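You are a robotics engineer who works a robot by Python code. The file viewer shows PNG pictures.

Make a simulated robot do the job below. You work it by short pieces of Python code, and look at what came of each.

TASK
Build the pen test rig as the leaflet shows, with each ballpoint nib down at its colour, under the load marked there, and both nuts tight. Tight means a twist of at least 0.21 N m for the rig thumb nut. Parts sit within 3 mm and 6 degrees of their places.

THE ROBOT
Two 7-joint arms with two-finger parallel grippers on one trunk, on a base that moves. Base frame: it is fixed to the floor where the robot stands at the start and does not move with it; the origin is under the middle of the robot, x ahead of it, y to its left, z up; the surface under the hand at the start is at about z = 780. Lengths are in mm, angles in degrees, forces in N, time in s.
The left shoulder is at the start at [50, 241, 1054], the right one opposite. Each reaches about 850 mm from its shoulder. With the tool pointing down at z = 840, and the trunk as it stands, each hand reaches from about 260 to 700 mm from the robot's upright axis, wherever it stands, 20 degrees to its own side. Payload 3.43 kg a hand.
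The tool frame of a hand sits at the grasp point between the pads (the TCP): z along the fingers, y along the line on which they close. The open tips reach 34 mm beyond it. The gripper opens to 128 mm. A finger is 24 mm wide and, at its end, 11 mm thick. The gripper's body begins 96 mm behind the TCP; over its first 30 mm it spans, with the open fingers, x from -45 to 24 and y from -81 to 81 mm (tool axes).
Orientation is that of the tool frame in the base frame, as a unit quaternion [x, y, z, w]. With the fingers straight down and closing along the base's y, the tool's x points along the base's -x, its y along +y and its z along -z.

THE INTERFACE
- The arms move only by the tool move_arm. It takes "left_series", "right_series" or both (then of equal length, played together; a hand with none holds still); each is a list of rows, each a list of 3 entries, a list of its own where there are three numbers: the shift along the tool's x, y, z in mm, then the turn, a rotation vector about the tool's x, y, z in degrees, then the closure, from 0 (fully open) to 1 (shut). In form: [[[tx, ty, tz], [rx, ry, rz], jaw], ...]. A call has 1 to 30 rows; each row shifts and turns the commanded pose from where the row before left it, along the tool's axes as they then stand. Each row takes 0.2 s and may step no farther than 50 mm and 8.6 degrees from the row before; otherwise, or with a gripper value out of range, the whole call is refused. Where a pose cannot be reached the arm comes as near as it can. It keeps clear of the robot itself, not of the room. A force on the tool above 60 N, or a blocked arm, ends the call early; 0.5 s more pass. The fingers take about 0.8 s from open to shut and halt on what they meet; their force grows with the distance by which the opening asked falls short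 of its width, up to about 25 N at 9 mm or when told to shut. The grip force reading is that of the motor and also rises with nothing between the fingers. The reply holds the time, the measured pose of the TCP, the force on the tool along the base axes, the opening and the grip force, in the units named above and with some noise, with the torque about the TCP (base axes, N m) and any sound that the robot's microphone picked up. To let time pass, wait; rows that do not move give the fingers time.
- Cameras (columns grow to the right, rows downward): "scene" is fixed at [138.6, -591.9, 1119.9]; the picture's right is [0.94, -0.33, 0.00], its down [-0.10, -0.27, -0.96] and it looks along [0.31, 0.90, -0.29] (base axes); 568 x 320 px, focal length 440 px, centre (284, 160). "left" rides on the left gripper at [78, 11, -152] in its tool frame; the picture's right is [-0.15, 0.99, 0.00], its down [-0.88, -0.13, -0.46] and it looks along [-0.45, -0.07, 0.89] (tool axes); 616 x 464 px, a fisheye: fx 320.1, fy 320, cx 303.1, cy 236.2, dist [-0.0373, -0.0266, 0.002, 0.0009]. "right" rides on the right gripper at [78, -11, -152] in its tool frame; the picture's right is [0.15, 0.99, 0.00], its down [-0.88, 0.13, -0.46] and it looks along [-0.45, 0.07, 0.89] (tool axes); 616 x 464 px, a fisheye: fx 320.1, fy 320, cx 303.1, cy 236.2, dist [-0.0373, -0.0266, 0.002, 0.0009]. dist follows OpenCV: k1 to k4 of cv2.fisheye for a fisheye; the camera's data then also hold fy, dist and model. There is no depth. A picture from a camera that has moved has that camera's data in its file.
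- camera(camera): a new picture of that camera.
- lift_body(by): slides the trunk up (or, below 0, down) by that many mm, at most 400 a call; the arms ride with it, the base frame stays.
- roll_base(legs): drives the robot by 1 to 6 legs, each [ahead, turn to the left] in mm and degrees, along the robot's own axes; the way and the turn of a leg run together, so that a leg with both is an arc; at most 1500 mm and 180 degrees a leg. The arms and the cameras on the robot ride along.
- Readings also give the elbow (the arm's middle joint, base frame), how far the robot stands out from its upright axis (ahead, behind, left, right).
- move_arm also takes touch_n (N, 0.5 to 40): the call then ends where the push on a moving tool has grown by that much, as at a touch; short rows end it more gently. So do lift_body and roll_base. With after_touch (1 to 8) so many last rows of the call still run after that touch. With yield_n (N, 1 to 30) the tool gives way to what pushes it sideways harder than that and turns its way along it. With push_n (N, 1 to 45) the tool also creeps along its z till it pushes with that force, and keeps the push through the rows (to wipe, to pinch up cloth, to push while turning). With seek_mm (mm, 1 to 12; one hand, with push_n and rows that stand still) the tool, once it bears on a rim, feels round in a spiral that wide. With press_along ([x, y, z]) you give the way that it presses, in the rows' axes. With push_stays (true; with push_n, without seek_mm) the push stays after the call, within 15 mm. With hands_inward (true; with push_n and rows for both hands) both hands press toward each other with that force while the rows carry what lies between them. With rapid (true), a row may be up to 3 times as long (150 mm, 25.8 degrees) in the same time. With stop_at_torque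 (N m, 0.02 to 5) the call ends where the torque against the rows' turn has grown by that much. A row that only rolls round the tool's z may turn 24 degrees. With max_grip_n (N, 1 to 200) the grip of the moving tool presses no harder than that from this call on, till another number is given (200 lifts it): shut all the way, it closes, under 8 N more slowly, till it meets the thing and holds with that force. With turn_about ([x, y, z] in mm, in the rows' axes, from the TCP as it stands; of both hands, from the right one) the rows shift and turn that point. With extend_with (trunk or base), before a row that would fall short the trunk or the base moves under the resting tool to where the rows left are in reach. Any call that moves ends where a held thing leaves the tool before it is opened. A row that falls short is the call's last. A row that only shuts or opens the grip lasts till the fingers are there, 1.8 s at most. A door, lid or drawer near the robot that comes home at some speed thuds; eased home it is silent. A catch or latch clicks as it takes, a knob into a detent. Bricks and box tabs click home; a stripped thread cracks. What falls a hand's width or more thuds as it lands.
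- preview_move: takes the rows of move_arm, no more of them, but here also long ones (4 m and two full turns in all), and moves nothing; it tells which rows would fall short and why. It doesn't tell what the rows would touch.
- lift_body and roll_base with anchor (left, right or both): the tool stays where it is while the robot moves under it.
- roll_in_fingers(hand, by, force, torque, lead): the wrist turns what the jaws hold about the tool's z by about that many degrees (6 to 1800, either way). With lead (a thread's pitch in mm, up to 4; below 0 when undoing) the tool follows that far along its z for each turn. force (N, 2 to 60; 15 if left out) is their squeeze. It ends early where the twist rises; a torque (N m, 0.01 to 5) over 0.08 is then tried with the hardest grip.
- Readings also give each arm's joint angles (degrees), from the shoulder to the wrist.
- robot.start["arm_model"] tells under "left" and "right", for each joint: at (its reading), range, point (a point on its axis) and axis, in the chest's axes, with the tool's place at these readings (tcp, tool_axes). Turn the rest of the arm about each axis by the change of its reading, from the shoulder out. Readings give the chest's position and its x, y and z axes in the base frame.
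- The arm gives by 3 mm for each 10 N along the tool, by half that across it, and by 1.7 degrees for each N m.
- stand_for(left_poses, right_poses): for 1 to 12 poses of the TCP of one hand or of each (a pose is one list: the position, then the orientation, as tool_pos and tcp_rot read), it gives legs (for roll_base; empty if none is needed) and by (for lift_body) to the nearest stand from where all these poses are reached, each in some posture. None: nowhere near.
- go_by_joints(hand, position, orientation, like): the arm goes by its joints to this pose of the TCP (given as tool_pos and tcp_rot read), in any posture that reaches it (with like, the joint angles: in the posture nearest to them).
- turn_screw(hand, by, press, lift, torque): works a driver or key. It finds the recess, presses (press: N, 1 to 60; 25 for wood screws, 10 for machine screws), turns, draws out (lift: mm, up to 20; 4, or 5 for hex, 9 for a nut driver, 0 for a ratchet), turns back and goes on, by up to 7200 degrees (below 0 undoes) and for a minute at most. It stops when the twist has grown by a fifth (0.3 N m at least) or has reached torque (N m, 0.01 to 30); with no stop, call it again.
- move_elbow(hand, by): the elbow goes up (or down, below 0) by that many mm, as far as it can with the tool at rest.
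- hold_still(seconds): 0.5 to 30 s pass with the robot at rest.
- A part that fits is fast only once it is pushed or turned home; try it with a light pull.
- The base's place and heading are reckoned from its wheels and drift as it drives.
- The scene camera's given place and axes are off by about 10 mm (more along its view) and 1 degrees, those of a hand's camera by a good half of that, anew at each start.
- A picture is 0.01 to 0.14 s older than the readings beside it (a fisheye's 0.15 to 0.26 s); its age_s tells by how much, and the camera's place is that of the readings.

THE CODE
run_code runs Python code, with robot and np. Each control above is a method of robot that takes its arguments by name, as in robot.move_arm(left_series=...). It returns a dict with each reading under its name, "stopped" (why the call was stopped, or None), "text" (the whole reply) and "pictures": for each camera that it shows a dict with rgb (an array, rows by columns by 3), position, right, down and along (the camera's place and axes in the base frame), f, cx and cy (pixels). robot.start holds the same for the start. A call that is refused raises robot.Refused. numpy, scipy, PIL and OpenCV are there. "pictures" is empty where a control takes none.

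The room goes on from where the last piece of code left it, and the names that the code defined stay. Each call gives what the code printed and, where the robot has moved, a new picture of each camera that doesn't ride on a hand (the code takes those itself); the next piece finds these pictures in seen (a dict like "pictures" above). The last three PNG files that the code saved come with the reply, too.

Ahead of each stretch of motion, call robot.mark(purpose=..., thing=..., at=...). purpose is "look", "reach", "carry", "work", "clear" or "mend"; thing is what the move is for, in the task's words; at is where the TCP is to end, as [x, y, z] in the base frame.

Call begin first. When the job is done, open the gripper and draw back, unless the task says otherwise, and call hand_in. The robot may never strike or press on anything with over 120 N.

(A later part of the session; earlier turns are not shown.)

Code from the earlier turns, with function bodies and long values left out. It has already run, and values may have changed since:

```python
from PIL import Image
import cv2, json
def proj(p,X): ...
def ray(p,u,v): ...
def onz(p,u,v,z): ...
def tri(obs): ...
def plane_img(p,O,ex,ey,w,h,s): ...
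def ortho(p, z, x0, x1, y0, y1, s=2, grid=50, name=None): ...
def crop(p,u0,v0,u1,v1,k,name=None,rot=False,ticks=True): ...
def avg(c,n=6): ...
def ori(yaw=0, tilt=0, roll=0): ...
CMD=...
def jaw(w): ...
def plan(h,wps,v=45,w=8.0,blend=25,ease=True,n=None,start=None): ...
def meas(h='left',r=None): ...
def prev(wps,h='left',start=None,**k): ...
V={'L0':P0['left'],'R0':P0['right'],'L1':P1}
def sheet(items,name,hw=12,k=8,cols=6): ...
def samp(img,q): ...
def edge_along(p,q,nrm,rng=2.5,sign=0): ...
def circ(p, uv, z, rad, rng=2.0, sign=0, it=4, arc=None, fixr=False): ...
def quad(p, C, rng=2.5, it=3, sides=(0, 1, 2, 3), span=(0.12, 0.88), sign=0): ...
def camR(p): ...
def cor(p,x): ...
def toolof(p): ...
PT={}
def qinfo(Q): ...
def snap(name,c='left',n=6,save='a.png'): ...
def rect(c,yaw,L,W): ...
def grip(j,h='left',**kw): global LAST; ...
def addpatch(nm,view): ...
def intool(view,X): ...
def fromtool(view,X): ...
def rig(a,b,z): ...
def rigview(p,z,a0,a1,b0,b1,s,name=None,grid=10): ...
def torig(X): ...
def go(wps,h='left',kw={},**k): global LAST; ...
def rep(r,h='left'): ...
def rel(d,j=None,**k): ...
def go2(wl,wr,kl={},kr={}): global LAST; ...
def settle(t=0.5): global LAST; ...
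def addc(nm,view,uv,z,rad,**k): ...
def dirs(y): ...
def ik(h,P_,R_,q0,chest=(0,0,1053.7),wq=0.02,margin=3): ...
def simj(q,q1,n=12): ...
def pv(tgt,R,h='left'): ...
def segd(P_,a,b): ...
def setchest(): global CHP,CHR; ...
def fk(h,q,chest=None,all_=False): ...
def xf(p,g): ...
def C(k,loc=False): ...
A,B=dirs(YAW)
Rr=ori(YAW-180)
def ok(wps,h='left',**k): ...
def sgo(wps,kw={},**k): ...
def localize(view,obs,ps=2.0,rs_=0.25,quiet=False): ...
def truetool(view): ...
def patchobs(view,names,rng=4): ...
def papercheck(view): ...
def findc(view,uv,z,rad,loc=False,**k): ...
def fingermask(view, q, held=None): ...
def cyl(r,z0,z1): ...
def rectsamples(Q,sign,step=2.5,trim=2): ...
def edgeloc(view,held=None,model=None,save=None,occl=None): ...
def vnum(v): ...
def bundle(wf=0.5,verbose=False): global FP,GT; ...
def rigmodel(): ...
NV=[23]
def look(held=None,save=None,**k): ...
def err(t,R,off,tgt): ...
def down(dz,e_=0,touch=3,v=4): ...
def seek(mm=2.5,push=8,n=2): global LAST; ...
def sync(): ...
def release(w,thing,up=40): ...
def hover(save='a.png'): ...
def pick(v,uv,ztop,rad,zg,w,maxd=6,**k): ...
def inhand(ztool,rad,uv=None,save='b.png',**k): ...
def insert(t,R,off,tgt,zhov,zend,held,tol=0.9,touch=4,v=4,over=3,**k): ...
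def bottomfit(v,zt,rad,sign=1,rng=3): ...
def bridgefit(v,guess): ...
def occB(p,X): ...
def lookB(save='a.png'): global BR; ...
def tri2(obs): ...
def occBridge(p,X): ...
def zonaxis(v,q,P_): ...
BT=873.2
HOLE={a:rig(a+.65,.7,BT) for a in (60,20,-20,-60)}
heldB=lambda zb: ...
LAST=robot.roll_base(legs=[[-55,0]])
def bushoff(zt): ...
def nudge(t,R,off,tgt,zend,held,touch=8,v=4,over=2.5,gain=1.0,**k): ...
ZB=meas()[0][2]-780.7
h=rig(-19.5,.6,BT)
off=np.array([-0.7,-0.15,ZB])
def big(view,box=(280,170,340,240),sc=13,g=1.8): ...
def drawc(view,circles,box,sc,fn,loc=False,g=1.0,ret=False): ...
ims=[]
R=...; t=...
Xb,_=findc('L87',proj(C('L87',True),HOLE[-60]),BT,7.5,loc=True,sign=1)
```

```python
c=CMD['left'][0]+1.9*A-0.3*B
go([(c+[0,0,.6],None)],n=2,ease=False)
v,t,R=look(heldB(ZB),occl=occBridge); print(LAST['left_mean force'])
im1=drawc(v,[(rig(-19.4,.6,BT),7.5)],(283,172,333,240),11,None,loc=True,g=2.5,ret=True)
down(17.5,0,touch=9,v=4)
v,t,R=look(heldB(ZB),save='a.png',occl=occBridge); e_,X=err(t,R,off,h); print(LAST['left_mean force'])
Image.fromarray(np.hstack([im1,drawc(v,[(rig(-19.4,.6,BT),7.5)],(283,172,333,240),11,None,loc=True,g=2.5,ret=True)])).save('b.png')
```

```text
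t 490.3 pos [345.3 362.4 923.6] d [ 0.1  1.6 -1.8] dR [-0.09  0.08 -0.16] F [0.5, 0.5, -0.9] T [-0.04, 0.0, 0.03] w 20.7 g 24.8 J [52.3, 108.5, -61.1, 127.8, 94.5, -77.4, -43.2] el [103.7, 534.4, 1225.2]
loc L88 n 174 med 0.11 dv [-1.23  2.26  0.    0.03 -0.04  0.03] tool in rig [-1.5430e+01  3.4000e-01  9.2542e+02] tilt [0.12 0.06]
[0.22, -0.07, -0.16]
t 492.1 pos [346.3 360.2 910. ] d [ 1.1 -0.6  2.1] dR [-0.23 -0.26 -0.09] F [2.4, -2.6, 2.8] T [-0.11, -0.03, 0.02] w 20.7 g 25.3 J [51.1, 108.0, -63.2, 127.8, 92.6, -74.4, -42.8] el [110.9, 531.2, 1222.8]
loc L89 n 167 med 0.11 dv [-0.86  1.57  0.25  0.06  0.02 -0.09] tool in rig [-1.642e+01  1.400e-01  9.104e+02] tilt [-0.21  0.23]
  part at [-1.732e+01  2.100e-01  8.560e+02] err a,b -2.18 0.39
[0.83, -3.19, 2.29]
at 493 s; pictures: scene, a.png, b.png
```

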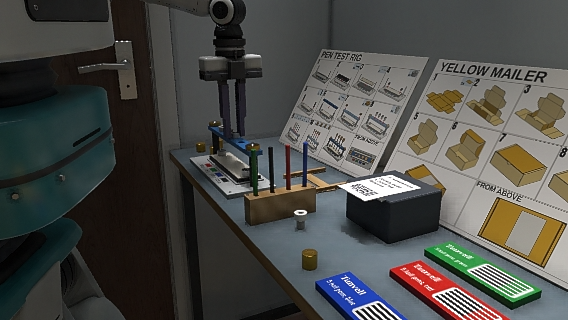

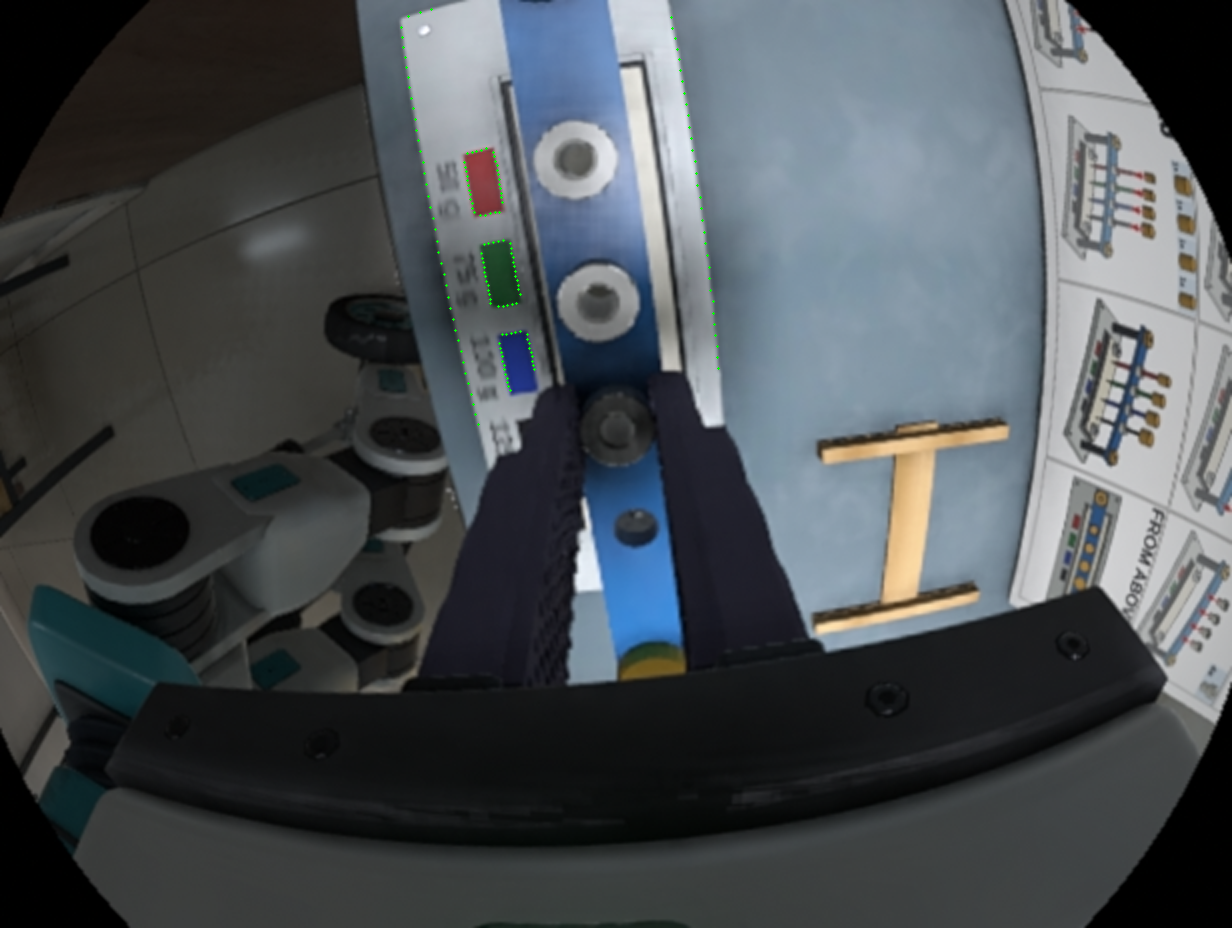

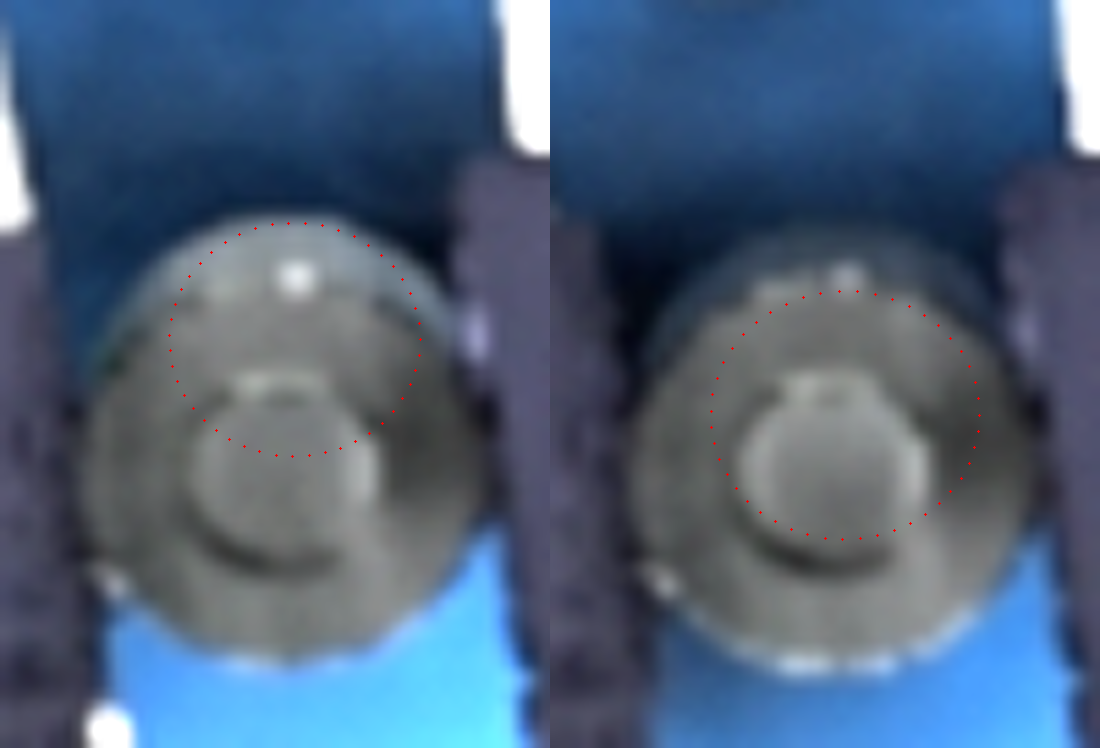

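```python
release(36,"bushing",25)
v=hover(save=None); t,R=edgeloc(v,held=heldB(ZB),occl=occBridge)
Xb,_=findc(v,proj(C(v,True),rig(-19.6,.5,BT+12)),BT+12,10.85,loc=True,sign=-1); print(torig(Xb))
drawc(v,[(Xb,10.85),(Xb-[0,0,12],10.85)],(270,170,350,250),9,'c.png',loc=True,g=2)
b=PT['bu4']+[0.5,0.3,0]; c=CMD['left'][0]
robot.mark(purpose="reach",thing="bushing",at=[b[0],b[1],835])
wps=[(c+[0,0,30],None,None),(np.r_[378,165,968],Rr,None),(np.r_[b[:2]+[0,2],968],Rr,jaw(40)),(np.r_[b[:2],862],Rr,jaw(40))]
sgo(wps,v=42,blend=26)
v=hover(); X,q=findc(v,proj(C(v),b),810.1,11,sign=-1,rng=5)
drawc(v,[(X,10.9)],(270,160,350,240),10,'b.png')
```

```text
t 493.9 pos [346.3 360.2 910.1] d [ 1.1 -0.6  2.2] dR [-0.23 -0.26 -0.09] F [0.7, 0.4, 0.2] T [-0.02, 0.0, -0.01] w 35.9 g 0.0 J [51.1, 108.0, -63.1, 127.8, 92.6, -74.4, -42.7] el [110.9, 531.2, 1222.8]
L90 [345.4 362.3 910. ]
loc L90 n 163 med 0.11 dv [-0.82  1.62  0.2   0.05  0.03 -0.12] tool in rig [-1.6510e+01  2.2000e-01  9.1055e+02] tilt [-0.27  0.25]
circle [308.4 216.8] r 10.71 e 0.3 [344.78 358.31 885.2 ] tool [-2.3  -0.24 24.86]
[-1.915e+01  7.000e-02  8.852e+02]
t 497.4 pos [386.3  56.2 860.3] d [-0.5  1.5 -1.7] dR [ 0.4   0.11 -0.09] F [1.0, 0.2, 0.3] T [-0.03, -0.01, 0.0] w 39.8 g 0.0 J [68.7, 43.8, -78.2, 113.3, 74.9, -93.4, 2.7] el [345.1, 353.5, 1087.3]
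L91 [386.5  58.2 861.5]
circle [308.1 201.6] r 10.8 e 0.32 [386.39  55.39 810.1 ] tool [-3.   -0.45 51.38]
at 498 s; pictures: scene, c.png, a.png, b.png
```

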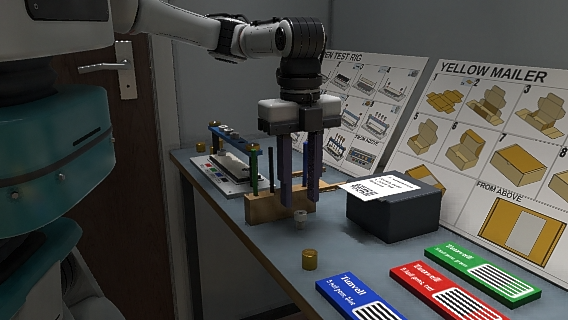

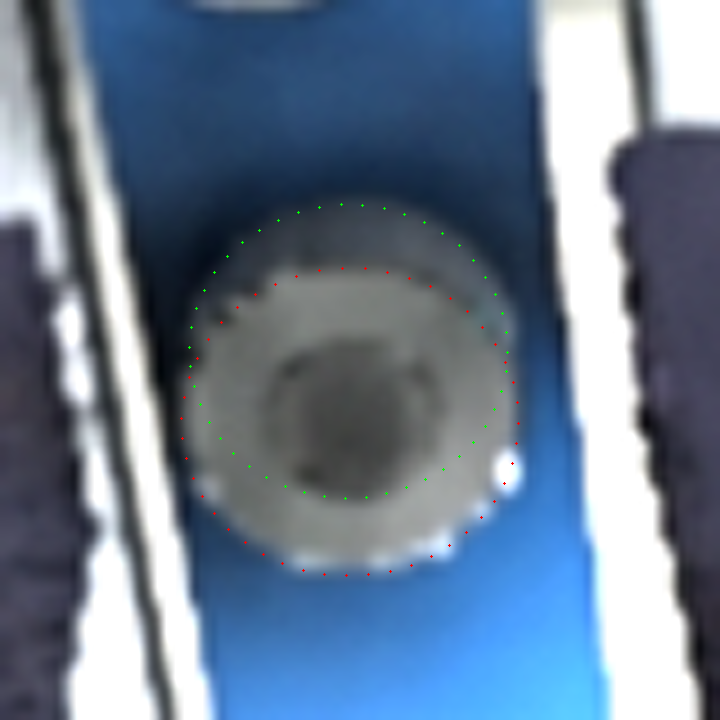

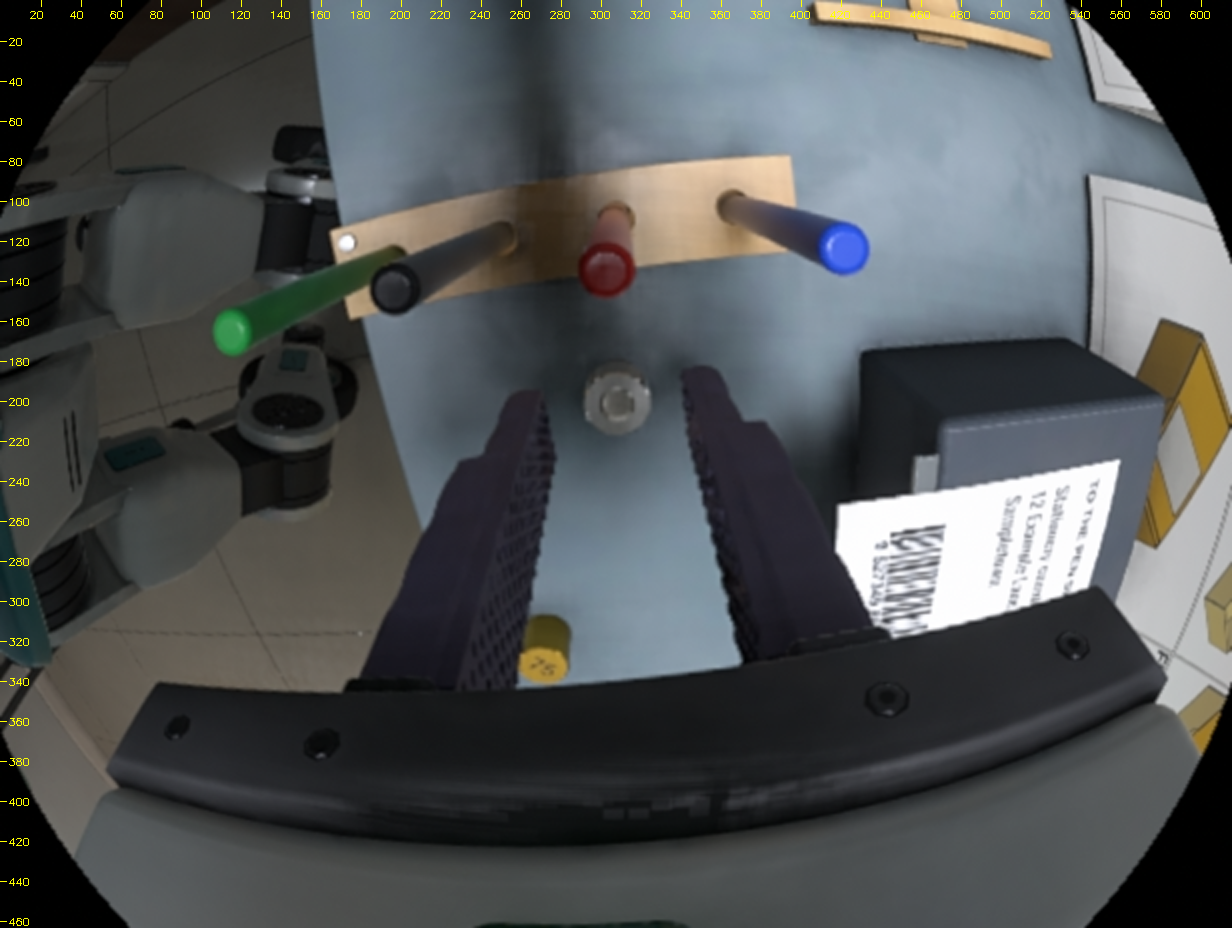

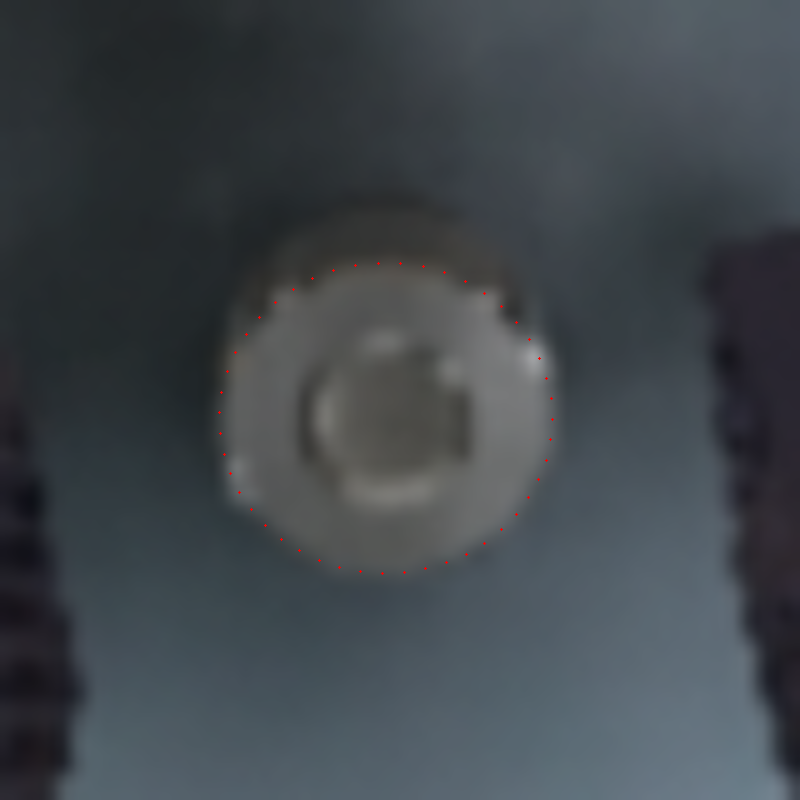

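```python
robot.mark(purpose="reach",thing="bushing",at=[386.4,55.4,835])
pick(v,q,810.1,11,835.6,32,sign=-1,rng=3)
ZB=meas()[0][2]-780.7; print(ZB)
h=rig(-59.3,.5,BT); c=CMD['left'][0]
robot.mark(purpose="carry",thing="bushing",at=[h[0],h[1],BT+ZB-18])
wps=[(np.r_[c[:2],994],None),(np.r_[376,150,994],None),(rig(-85,2,956),None),(np.r_[(h+.3*B+.3*A)[:2],BT+ZB+7],None)]
sgo(wps,v=40,blend=28)
v,t,R=look(heldB(ZB),save='a.png',occl=occBridge)
o=bushoff(ZB-30)
e_,X=err(t,R,np.r_[o[:2],ZB],h)
drawc(v,[(h,7.5),(t+R.apply([o[0],o[1],ZB-30]),10.85),(t+R.apply([o[0],o[1],ZB-18]),10.85),(t+R.apply([o[0],o[1],ZB]),7)],(283,172,333,240),11,'b.png',loc=True,g=2.5)
```

```text
circle [308.1 201.6] r 10.8 e 0.32 [386.4   55.39 810.1 ] tool [-3.   -0.45 51.38]
offset [-0.1 -2.8  0. ]
t 499.1 pos [387.4  52.7 834.4] d [ 0.6  0.8 -1.2] dR [ 0.4   0.11 -0.09] F [-0.5, 0.0, -0.2] T [-0.05, -0.05, 0.03] w 31.6 g 0.1 J [66.2, 42.8, -79.7, 111.4, 71.8, -90.8, 2.1] el [338.9, 347.7, 1074.9]
t 499.6 pos [387.4  52.9 834.3] d [ 0.6  1.  -1.3] dR [ 0.4   0.11 -0.09] F [0.9, 0.0, -0.2] T [0.0, 0.0, -0.01] w 21.1 g 25.1 J [66.2, 42.8, -79.7, 111.4, 71.8, -90.8, 2.1] el [338.9, 347.7, 1074.9]
53.59999999999991
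t 502.7 pos [349.9 320.3 932.7] d [-0.6  1.4 -1.1] dR [ 0.09 -0.08 -0.09] F [1.0, 0.6, -0.6] T [0.01, 0.02, -0.01] w 21.1 g 24.7 J [75.9, 99.2, -76.4, 130.3, 91.4, -88.4, -33.5] el [138.2, 533.4, 1178.9]
loc L92 n 208 med 0.13 dv [-1.33  0.56  0.43  0.03 -0.05  0.04] tool in rig [-5.7280e+01 -3.6000e-01  9.3367e+02] tilt [0.26 0.04]
L93 rear arc [ 1.42  0.1  23.61] 0.19 [308.1 211.7]
  part at [-5.5620e+01 -2.4000e-01  8.8007e+02] err a,b -3.68 0.74
at 503 s; pictures: scene, a.png, b.png
```

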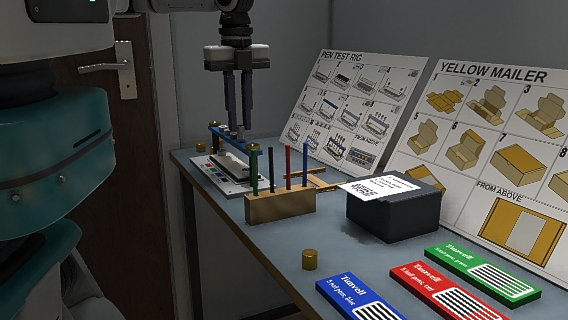

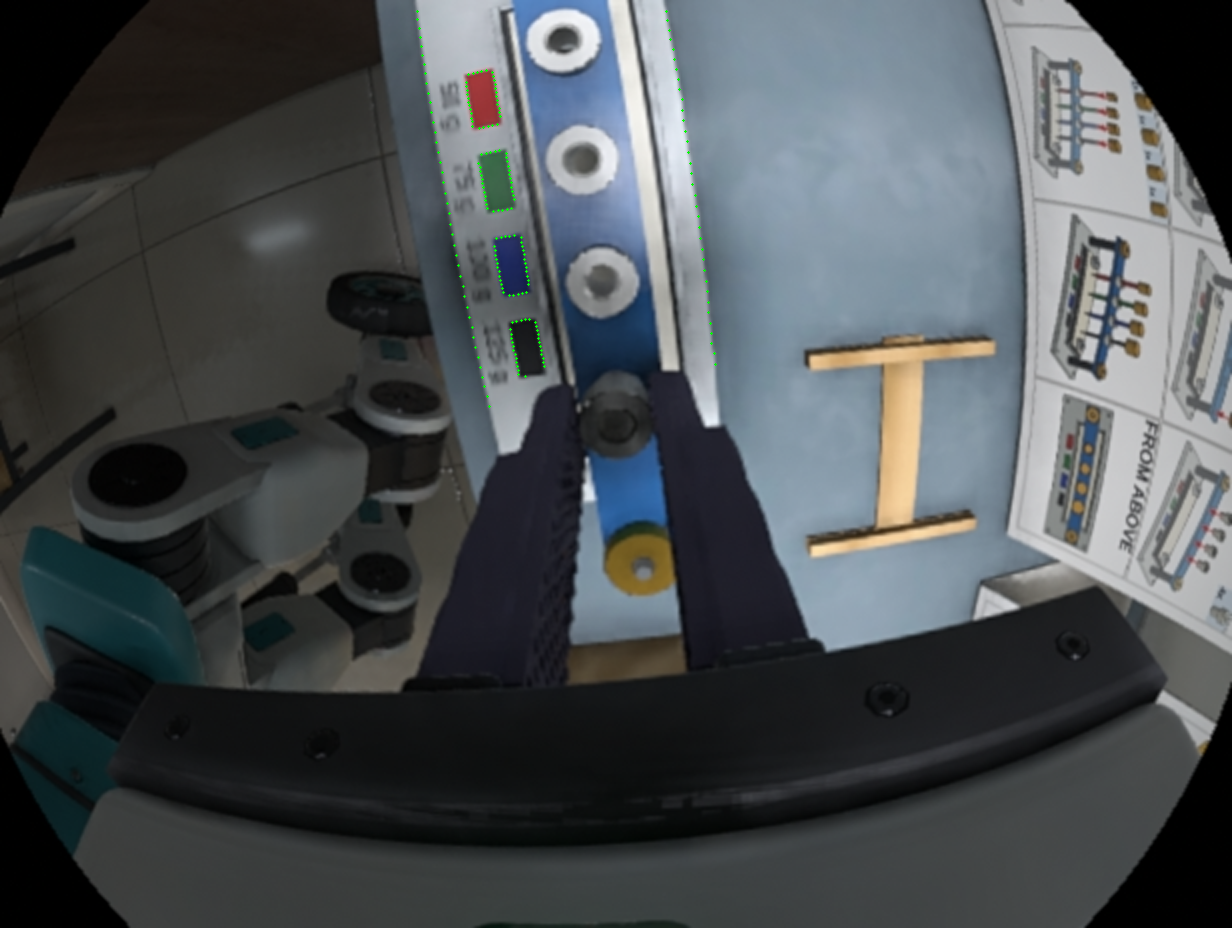

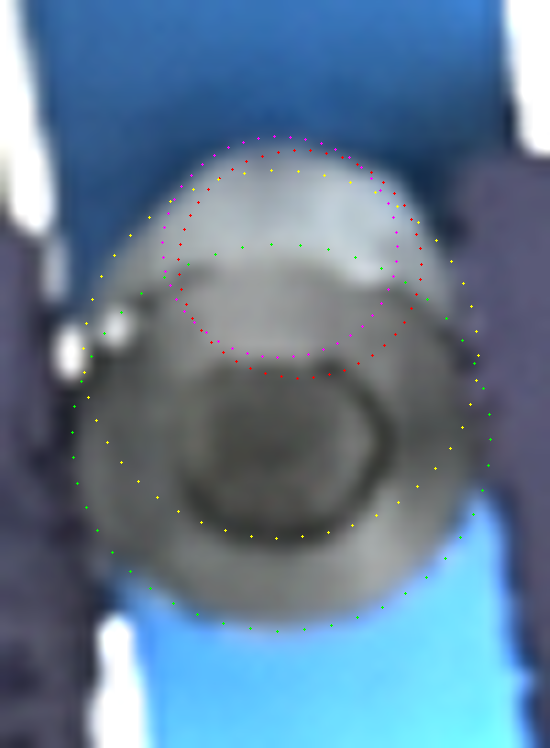

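```python
off=np.array([0.8,-0.1,ZB]); h=rig(-59.4,.45,BT)
e_,X=err(t,R,off,h)
rel(e_*.8-[0,0,X[2]-BT-3],n=3,ease=False)
v,t,R=look(heldB(ZB),occl=occBridge); e_,X=err(t,R,off,h)
drawc(v,[(h,7.5),(t+R.apply([off[0],off[1],ZB-30]),10.85),(t+R.apply([off[0],off[1],ZB-18]),10.85),(t+R.apply(off),6.8)],(283,172,333,240),11,'c.png',loc=True,g=2.5)
if np.linalg.norm(e_)<0.8:
    down(X[2]-(BT-18)+2.5,e_*.7,touch=5,v=4)
    v,t,R=look(heldB(ZB),save='a.png',occl=occBridge); e_,X=err(t,R,off,h); crop(V[v],250,150,370,270,7,'b.png')
```

```text
part at [-5.6240e+01 -4.3000e-01  8.8007e+02] err a,b -3.16 0.88
t 504.0 pos [350.8 316.4 929.4] d [-0.7 -0.  -0.5] dR [ 0.16  0.01 -0.09] F [-0.3, 0.4, 0.3] T [-0.06, 0.02, -0.01] w 21.1 g 24.9 J [75.3, 98.5, -76.8, 130.0, 90.7, -87.8, -33.1] el [143.1, 533.0, 1179.3]
loc L94 n 211 med 0.1 dv [-1.99  0.8   1.01  0.04 -0.08 -0.07] tool in rig [-60.2    1.31 929.33] tilt [ 0.22 -0.04]
  part at [-59.19   1.17 875.73] err a,b -0.21 -0.72
t 505.6 pos [351.6 316.5 926. ] d [0.6 0.3 0. ] dR [ 0.16  0.01 -0.  ] F [-1.0, 0.1, 1.7] T [0.01, -0.02, 0.0] w 21.1 g 24.9 J [74.8, 98.5, -77.1, 130.0, 90.2, -87.0, -33.1] el [143.1, 533.0, 1179.3]
  | stopped in row 3 (left hand): the force on the tool changed by as much as was asked; the commanded pose now lies on the row's line, as far along as the tool got
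loc L95 n 208 med 0.14 dv [-0.67  1.06  0.11  0.03  0.02 -0.09] tool in rig [-59.99   1.36 925.71] tilt [0.17 0.02]
  part at [-59.03   1.28 872.11] err a,b -0.37 -0.83
at 506 s; pictures: scene, c.png, a.png, b.png
```

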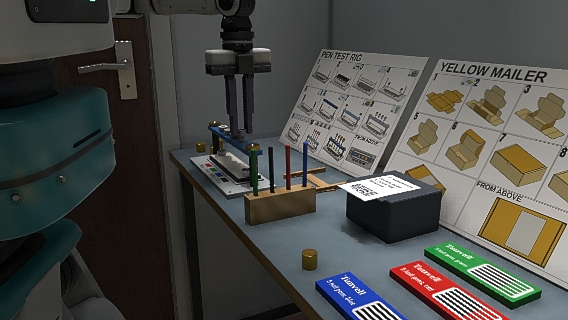

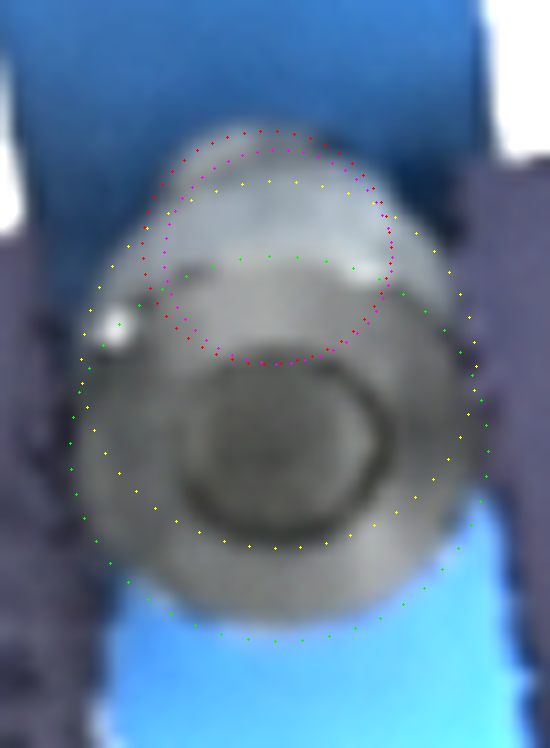

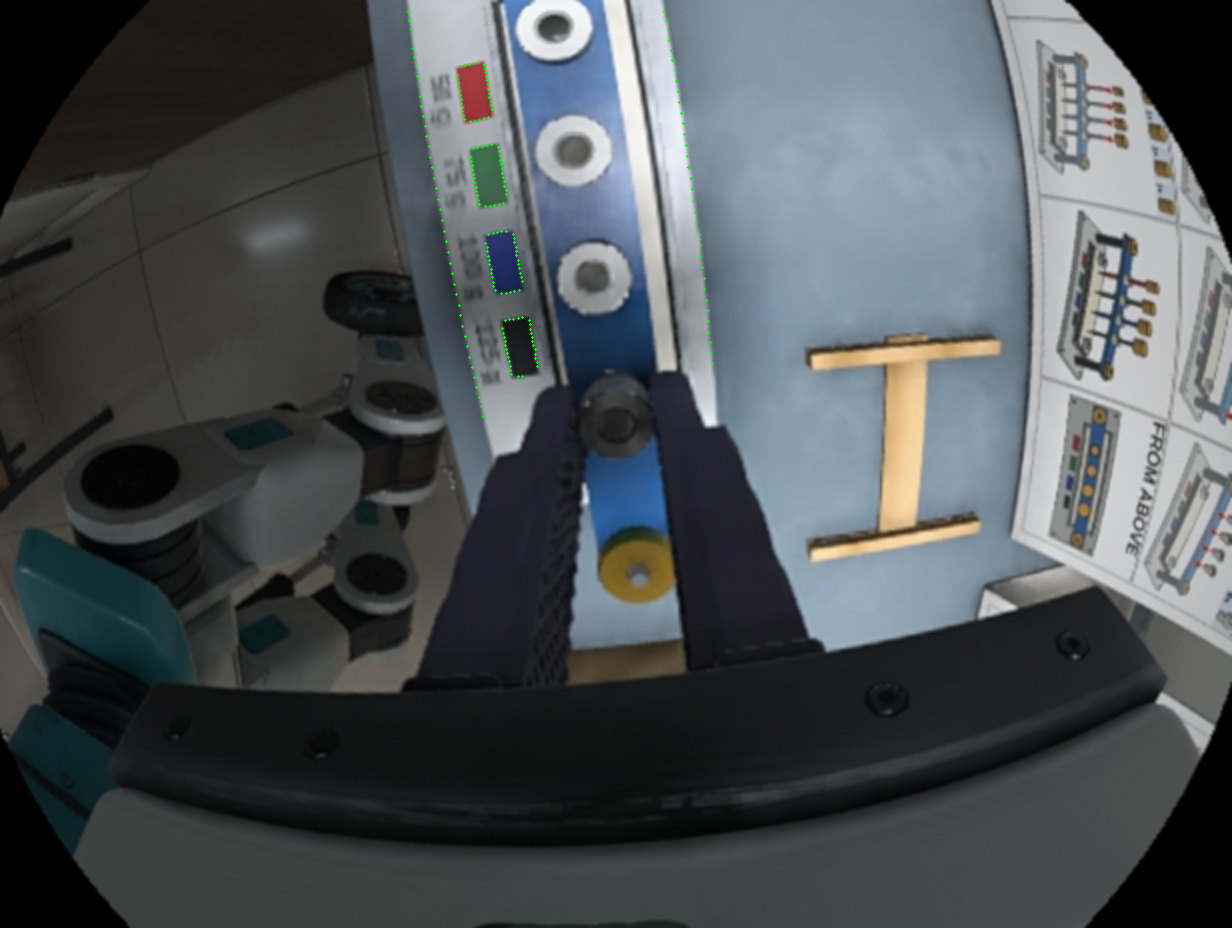

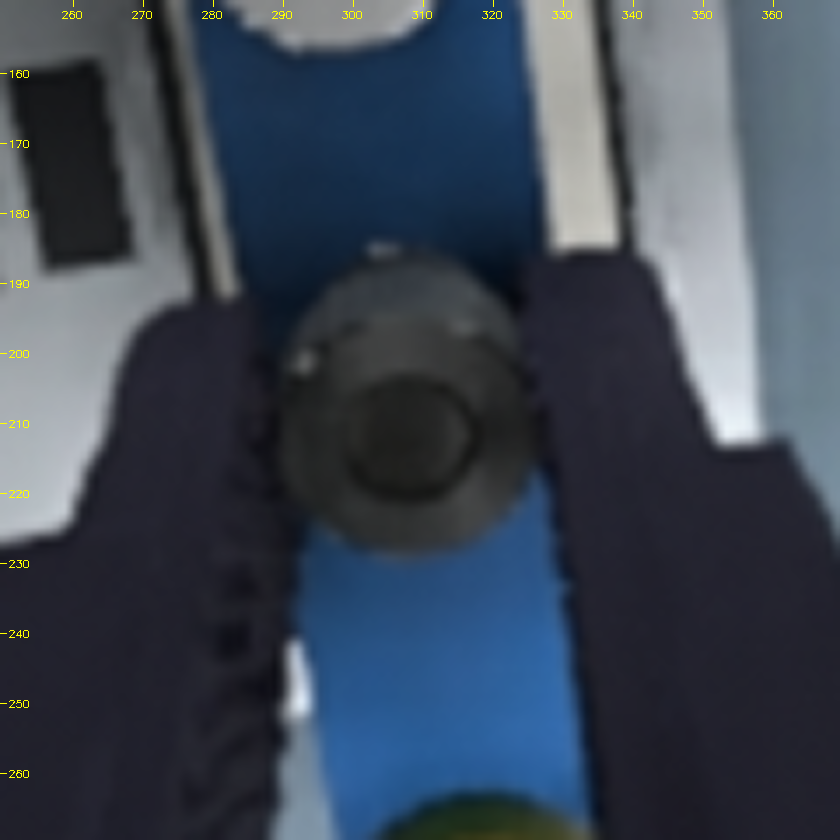

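```python
t,R,X=nudge(t,R,off,rig(-59.3,0.0,BT),BT-18,heldB(ZB),touch=5.5,occl=occBridge)
```

```text
part at [-59.03   1.28 872.11] err a,b -0.27 -1.28
t 506.6 pos [349.5 317.4 924.5] d [-0.3  1.6 -1.2] dR [ 0.16  0.01 -0.  ] F [0.1, -0.3, 0.0] T [0.02, 0.02, -0.01] w 21.1 g 24.2 J [74.8, 98.7, -77.1, 130.2, 90.3, -87.0, -33.1] el [140.8, 533.8, 1177.2]
t 507.6 pos [349.3 317.2 924.4] d [-0.5  1.4  0. ] dR [ 0.16  0.01 -0.  ] F [-0.1, -0.3, 0.0] T [-0.04, 0.01, -0.01] w 21.1 g 24.9 J [74.6, 98.7, -76.9, 130.2, 90.3, -87.0, -33.1] el [140.8, 533.8, 1177.2]
  | stopped in row 2 (left hand): the force on the tool changed by as much as was asked; the commanded pose now lies on the row's line, as far along as the tool got
loc L96 n 208 med 0.14 dv [-1.08  0.59 -1.06  0.06  0.    0.01] tool in rig [-6.007e+01 -1.100e-01  9.256e+02] tilt [0.26 0.08]
  part at [-5.9030e+01 -1.4000e-01  8.7201e+02] err a,b -0.27 0.14
at 508 s; pictures: scene, a.png, b.png
```

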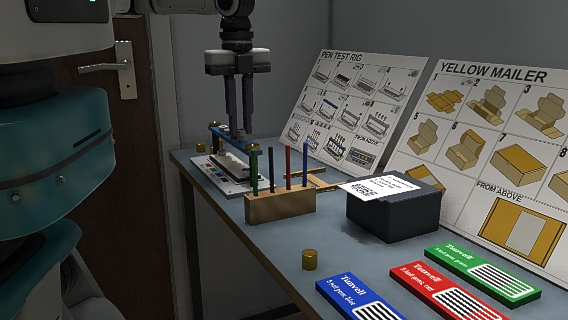

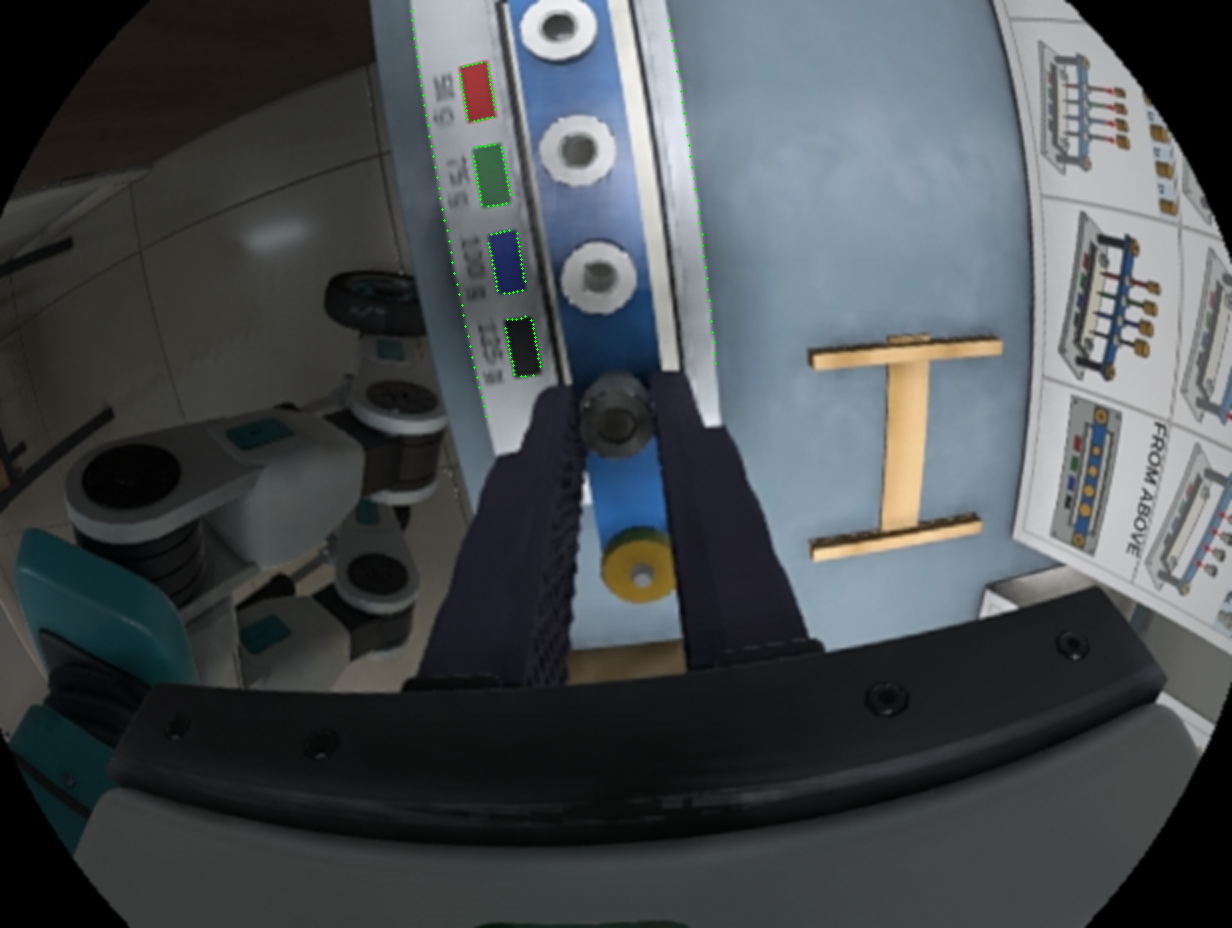

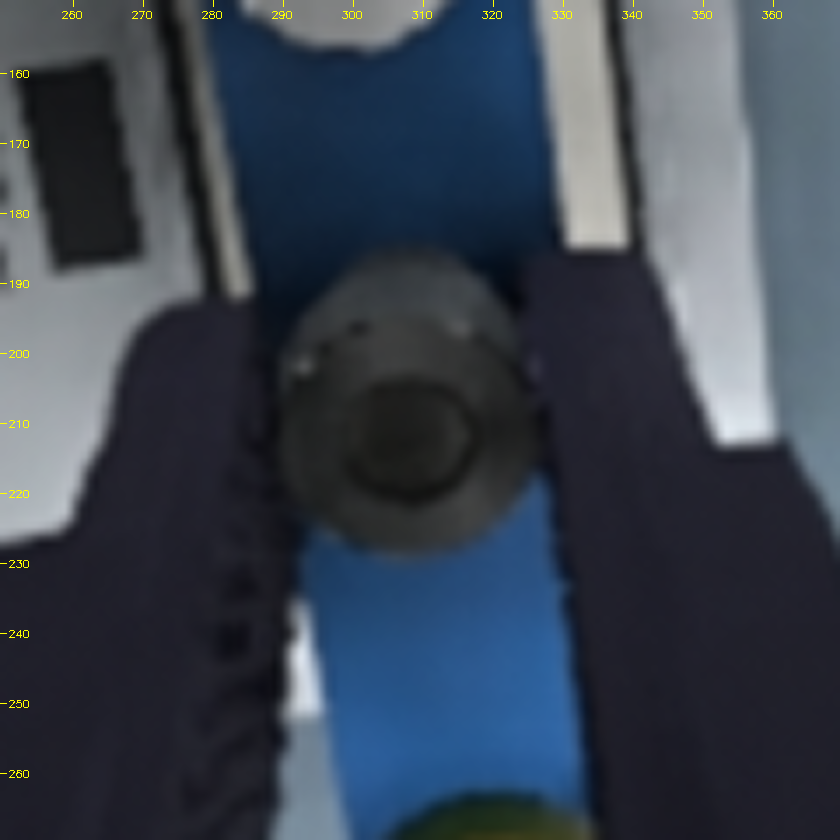

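```python
c=CMD['left'][0]-0.8*A+0.3*B
go([(c-[0,0,.9],None)],n=3,ease=False)
v,t,R=look(heldB(ZB),occl=occBridge); e_,X=err(t,R,off,h); print(LAST['left_mean force'])
down(X[2]-(BT-18)+2.5,0,touch=5.5,v=4)
v,t,R=look(heldB(ZB),save='a.png',occl=occBridge); e_,X=err(t,R,off,h); crop(V[v],250,150,370,270,7,'b.png'); print(LAST['left_mean force'])
```

```text
t 508.7 pos [350.1 315.7 925.7] d [-0.1  0.6  2.2] dR [ 0.16  0.01 -0.  ] F [0.3, -1.0, 2.6] T [0.02, 0.04, -0.01] w 21.1 g 24.6 J [74.6, 98.6, -76.9, 130.3, 90.3, -87.0, -32.8] el [140.8, 533.8, 1177.2]
loc L97 n 208 med 0.12 dv [-1.03  1.08 -0.95 -0.01 -0.03  0.02] tool in rig [-6.0650e+01 -3.1000e-01  9.2574e+02] tilt [0.18 0.04]
  part at [-5.9680e+01 -3.7000e-01  8.7214e+02] err a,b 0.28 0.82
[0.26, -0.03, 2.51]
t 510.2 pos [350.  315.5 925.6] d [-0.2  0.4  2.1] dR [ 0.16  0.01 -0.  ] F [-0.3, 0.2, 0.9] T [-0.02, 0.03, 0.03] w 20.9 g 24.8 J [74.3, 98.6, -76.7, 130.3, 90.3, -86.9, -32.8] el [142.5, 533.5, 1174.8]
  | stopped in row 2 (left hand): the force on the tool changed by as much as was asked; the commanded pose now lies on the row's line, as far along as the tool got
loc L98 n 208 med 0.12 dv [-1.24  1.12 -0.86  0.01 -0.02  0.03] tool in rig [-6.0780e+01 -3.4000e-01  9.2544e+02] tilt [0.2  0.05]
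  part at [-5.9790e+01 -4.0000e-01  8.7185e+02] err a,b 0.39 0.85
[-0.11, 0.03, 0.08]
at 511 s; pictures: scene, a.png, b.png
```

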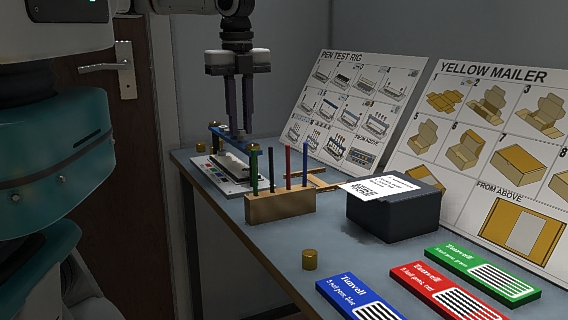

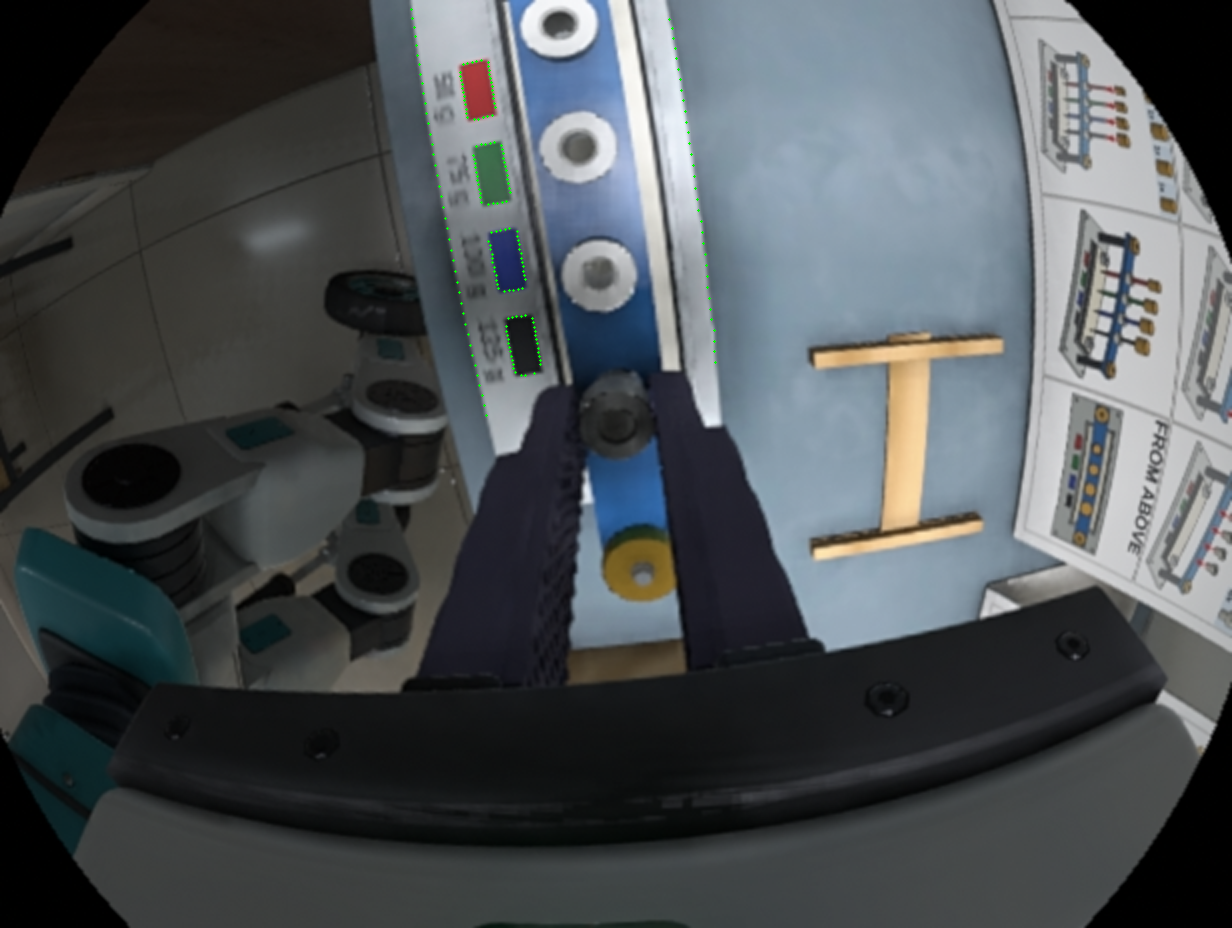

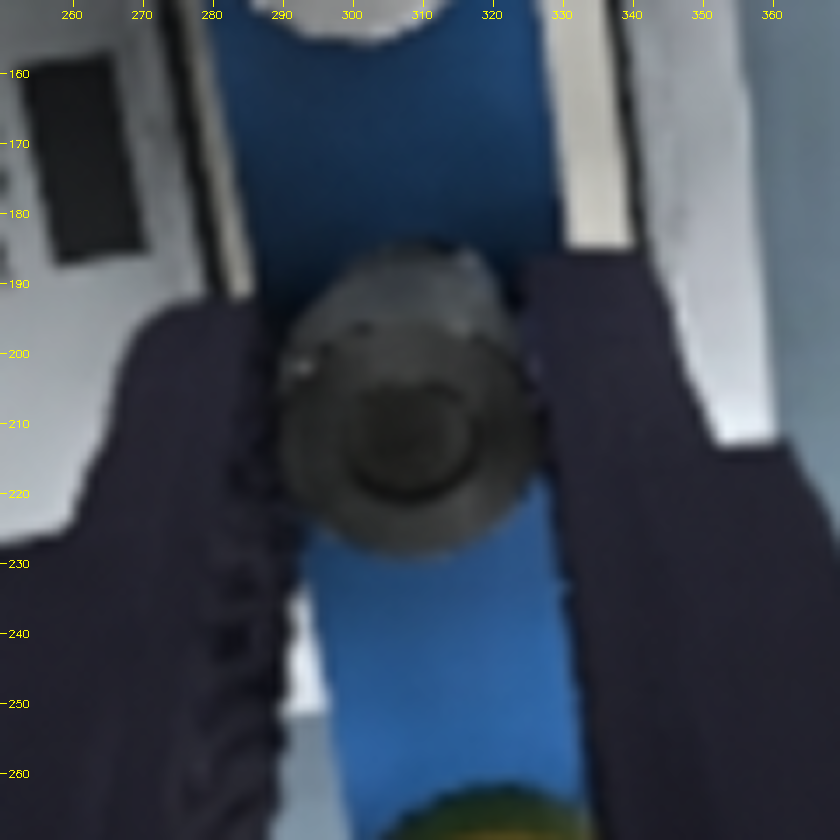

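```python
c=CMD['left'][0]+0.2*A+0.9*B
go([(c-[0,0,.7],None)],n=3,ease=False)
v,t,R=look(heldB(ZB),occl=occBridge); e_,X=err(t,R,off,h); print(LAST['left_mean force'])
crop(V[v],250,150,370,270,7,'c.png')
if np.linalg.norm(e_)<0.55 or X[2]<871.3:
    down(X[2]-(BT-18)+1.5,0,touch=5.5,v=4)
    v,t,R=look(heldB(ZB),save='a.png',occl=occBridge); e_,X=err(t,R,off,h); crop(V[v],250,150,370,270,7,'b.png'); print(LAST['left_mean force'])
```

```text
t 511.4 pos [350.2 315.6 925.6] d [-0.9  0.2  2.8] dR [ 0.16  0.01 -0.  ] F [0.5, -0.2, 0.8] T [0.01, -0.03, 0.02] w 20.9 g 25.2 J [74.3, 98.6, -76.7, 130.3, 90.3, -86.9, -32.8] el [142.5, 533.5, 1174.8]
loc L99 n 208 med 0.13 dv [-0.97  1.3  -0.78  0.06 -0.05  0.02] tool in rig [-6.0910e+01 -1.5000e-01  9.2551e+02] tilt [0.24 0.04]
  part at [-5.9880e+01 -2.2000e-01  8.7191e+02] err a,b 0.48 0.67
[-0.06, -0.12, 0.09]
at 512 s; pictures: scene, c.png
```

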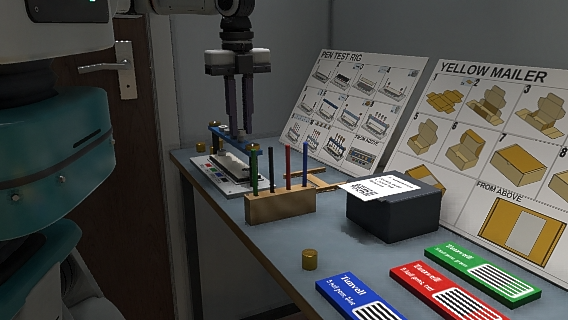

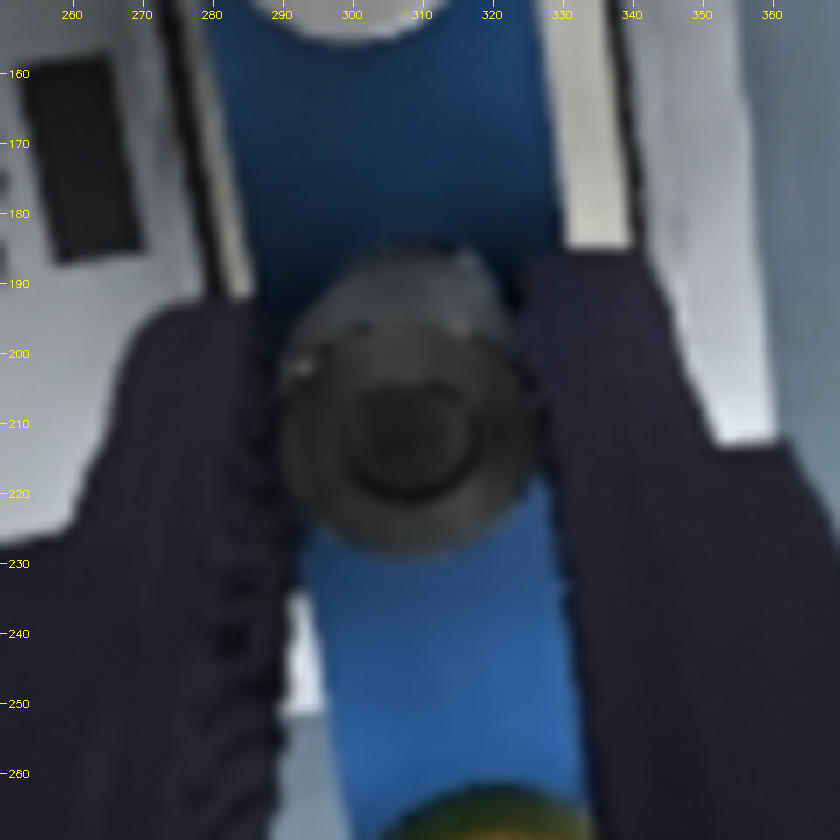

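```python
seek(1.8,5)
v,t,R=look(heldB(ZB),save='a.png',occl=occBridge); e_,X=err(t,R,off,h); crop(V[v],250,150,370,270,7,'b.png'); print(LAST['left_mean force'])
```

```text
t 517.4 pos [351.8 316.5 908.4] d [-0.9  0.2  2.8] dR [ 0.95  0.38 -0.  ] F [0.1, 0.9, 0.9] T [-0.01, -0.05, 0.01] w 20.9 g 25.2 J [72.0, 97.3, -77.9, 129.7, 87.8, -85.0, -32.0] el [146.3, 531.2, 1176.3]
  | the left tool went since the first touch: [1.1, 0.0, -16.3]
  | stopped in row 2 (left hand): it sank and bears again, or is held from two sides; the commanded pose is now the measured one
loc L100 n 202 med 0.12 dv [-1.06  0.77 -0.26  0.02  0.   -0.05] tool in rig [-61.36   1.66 909.  ] tilt [ 0.97 -0.25]
  part at [-59.65   1.33 855.42] err a,b 0.25 -0.88
[0.14, -0.26, -0.01]
at 518 s; pictures: scene, a.png, b.png
```

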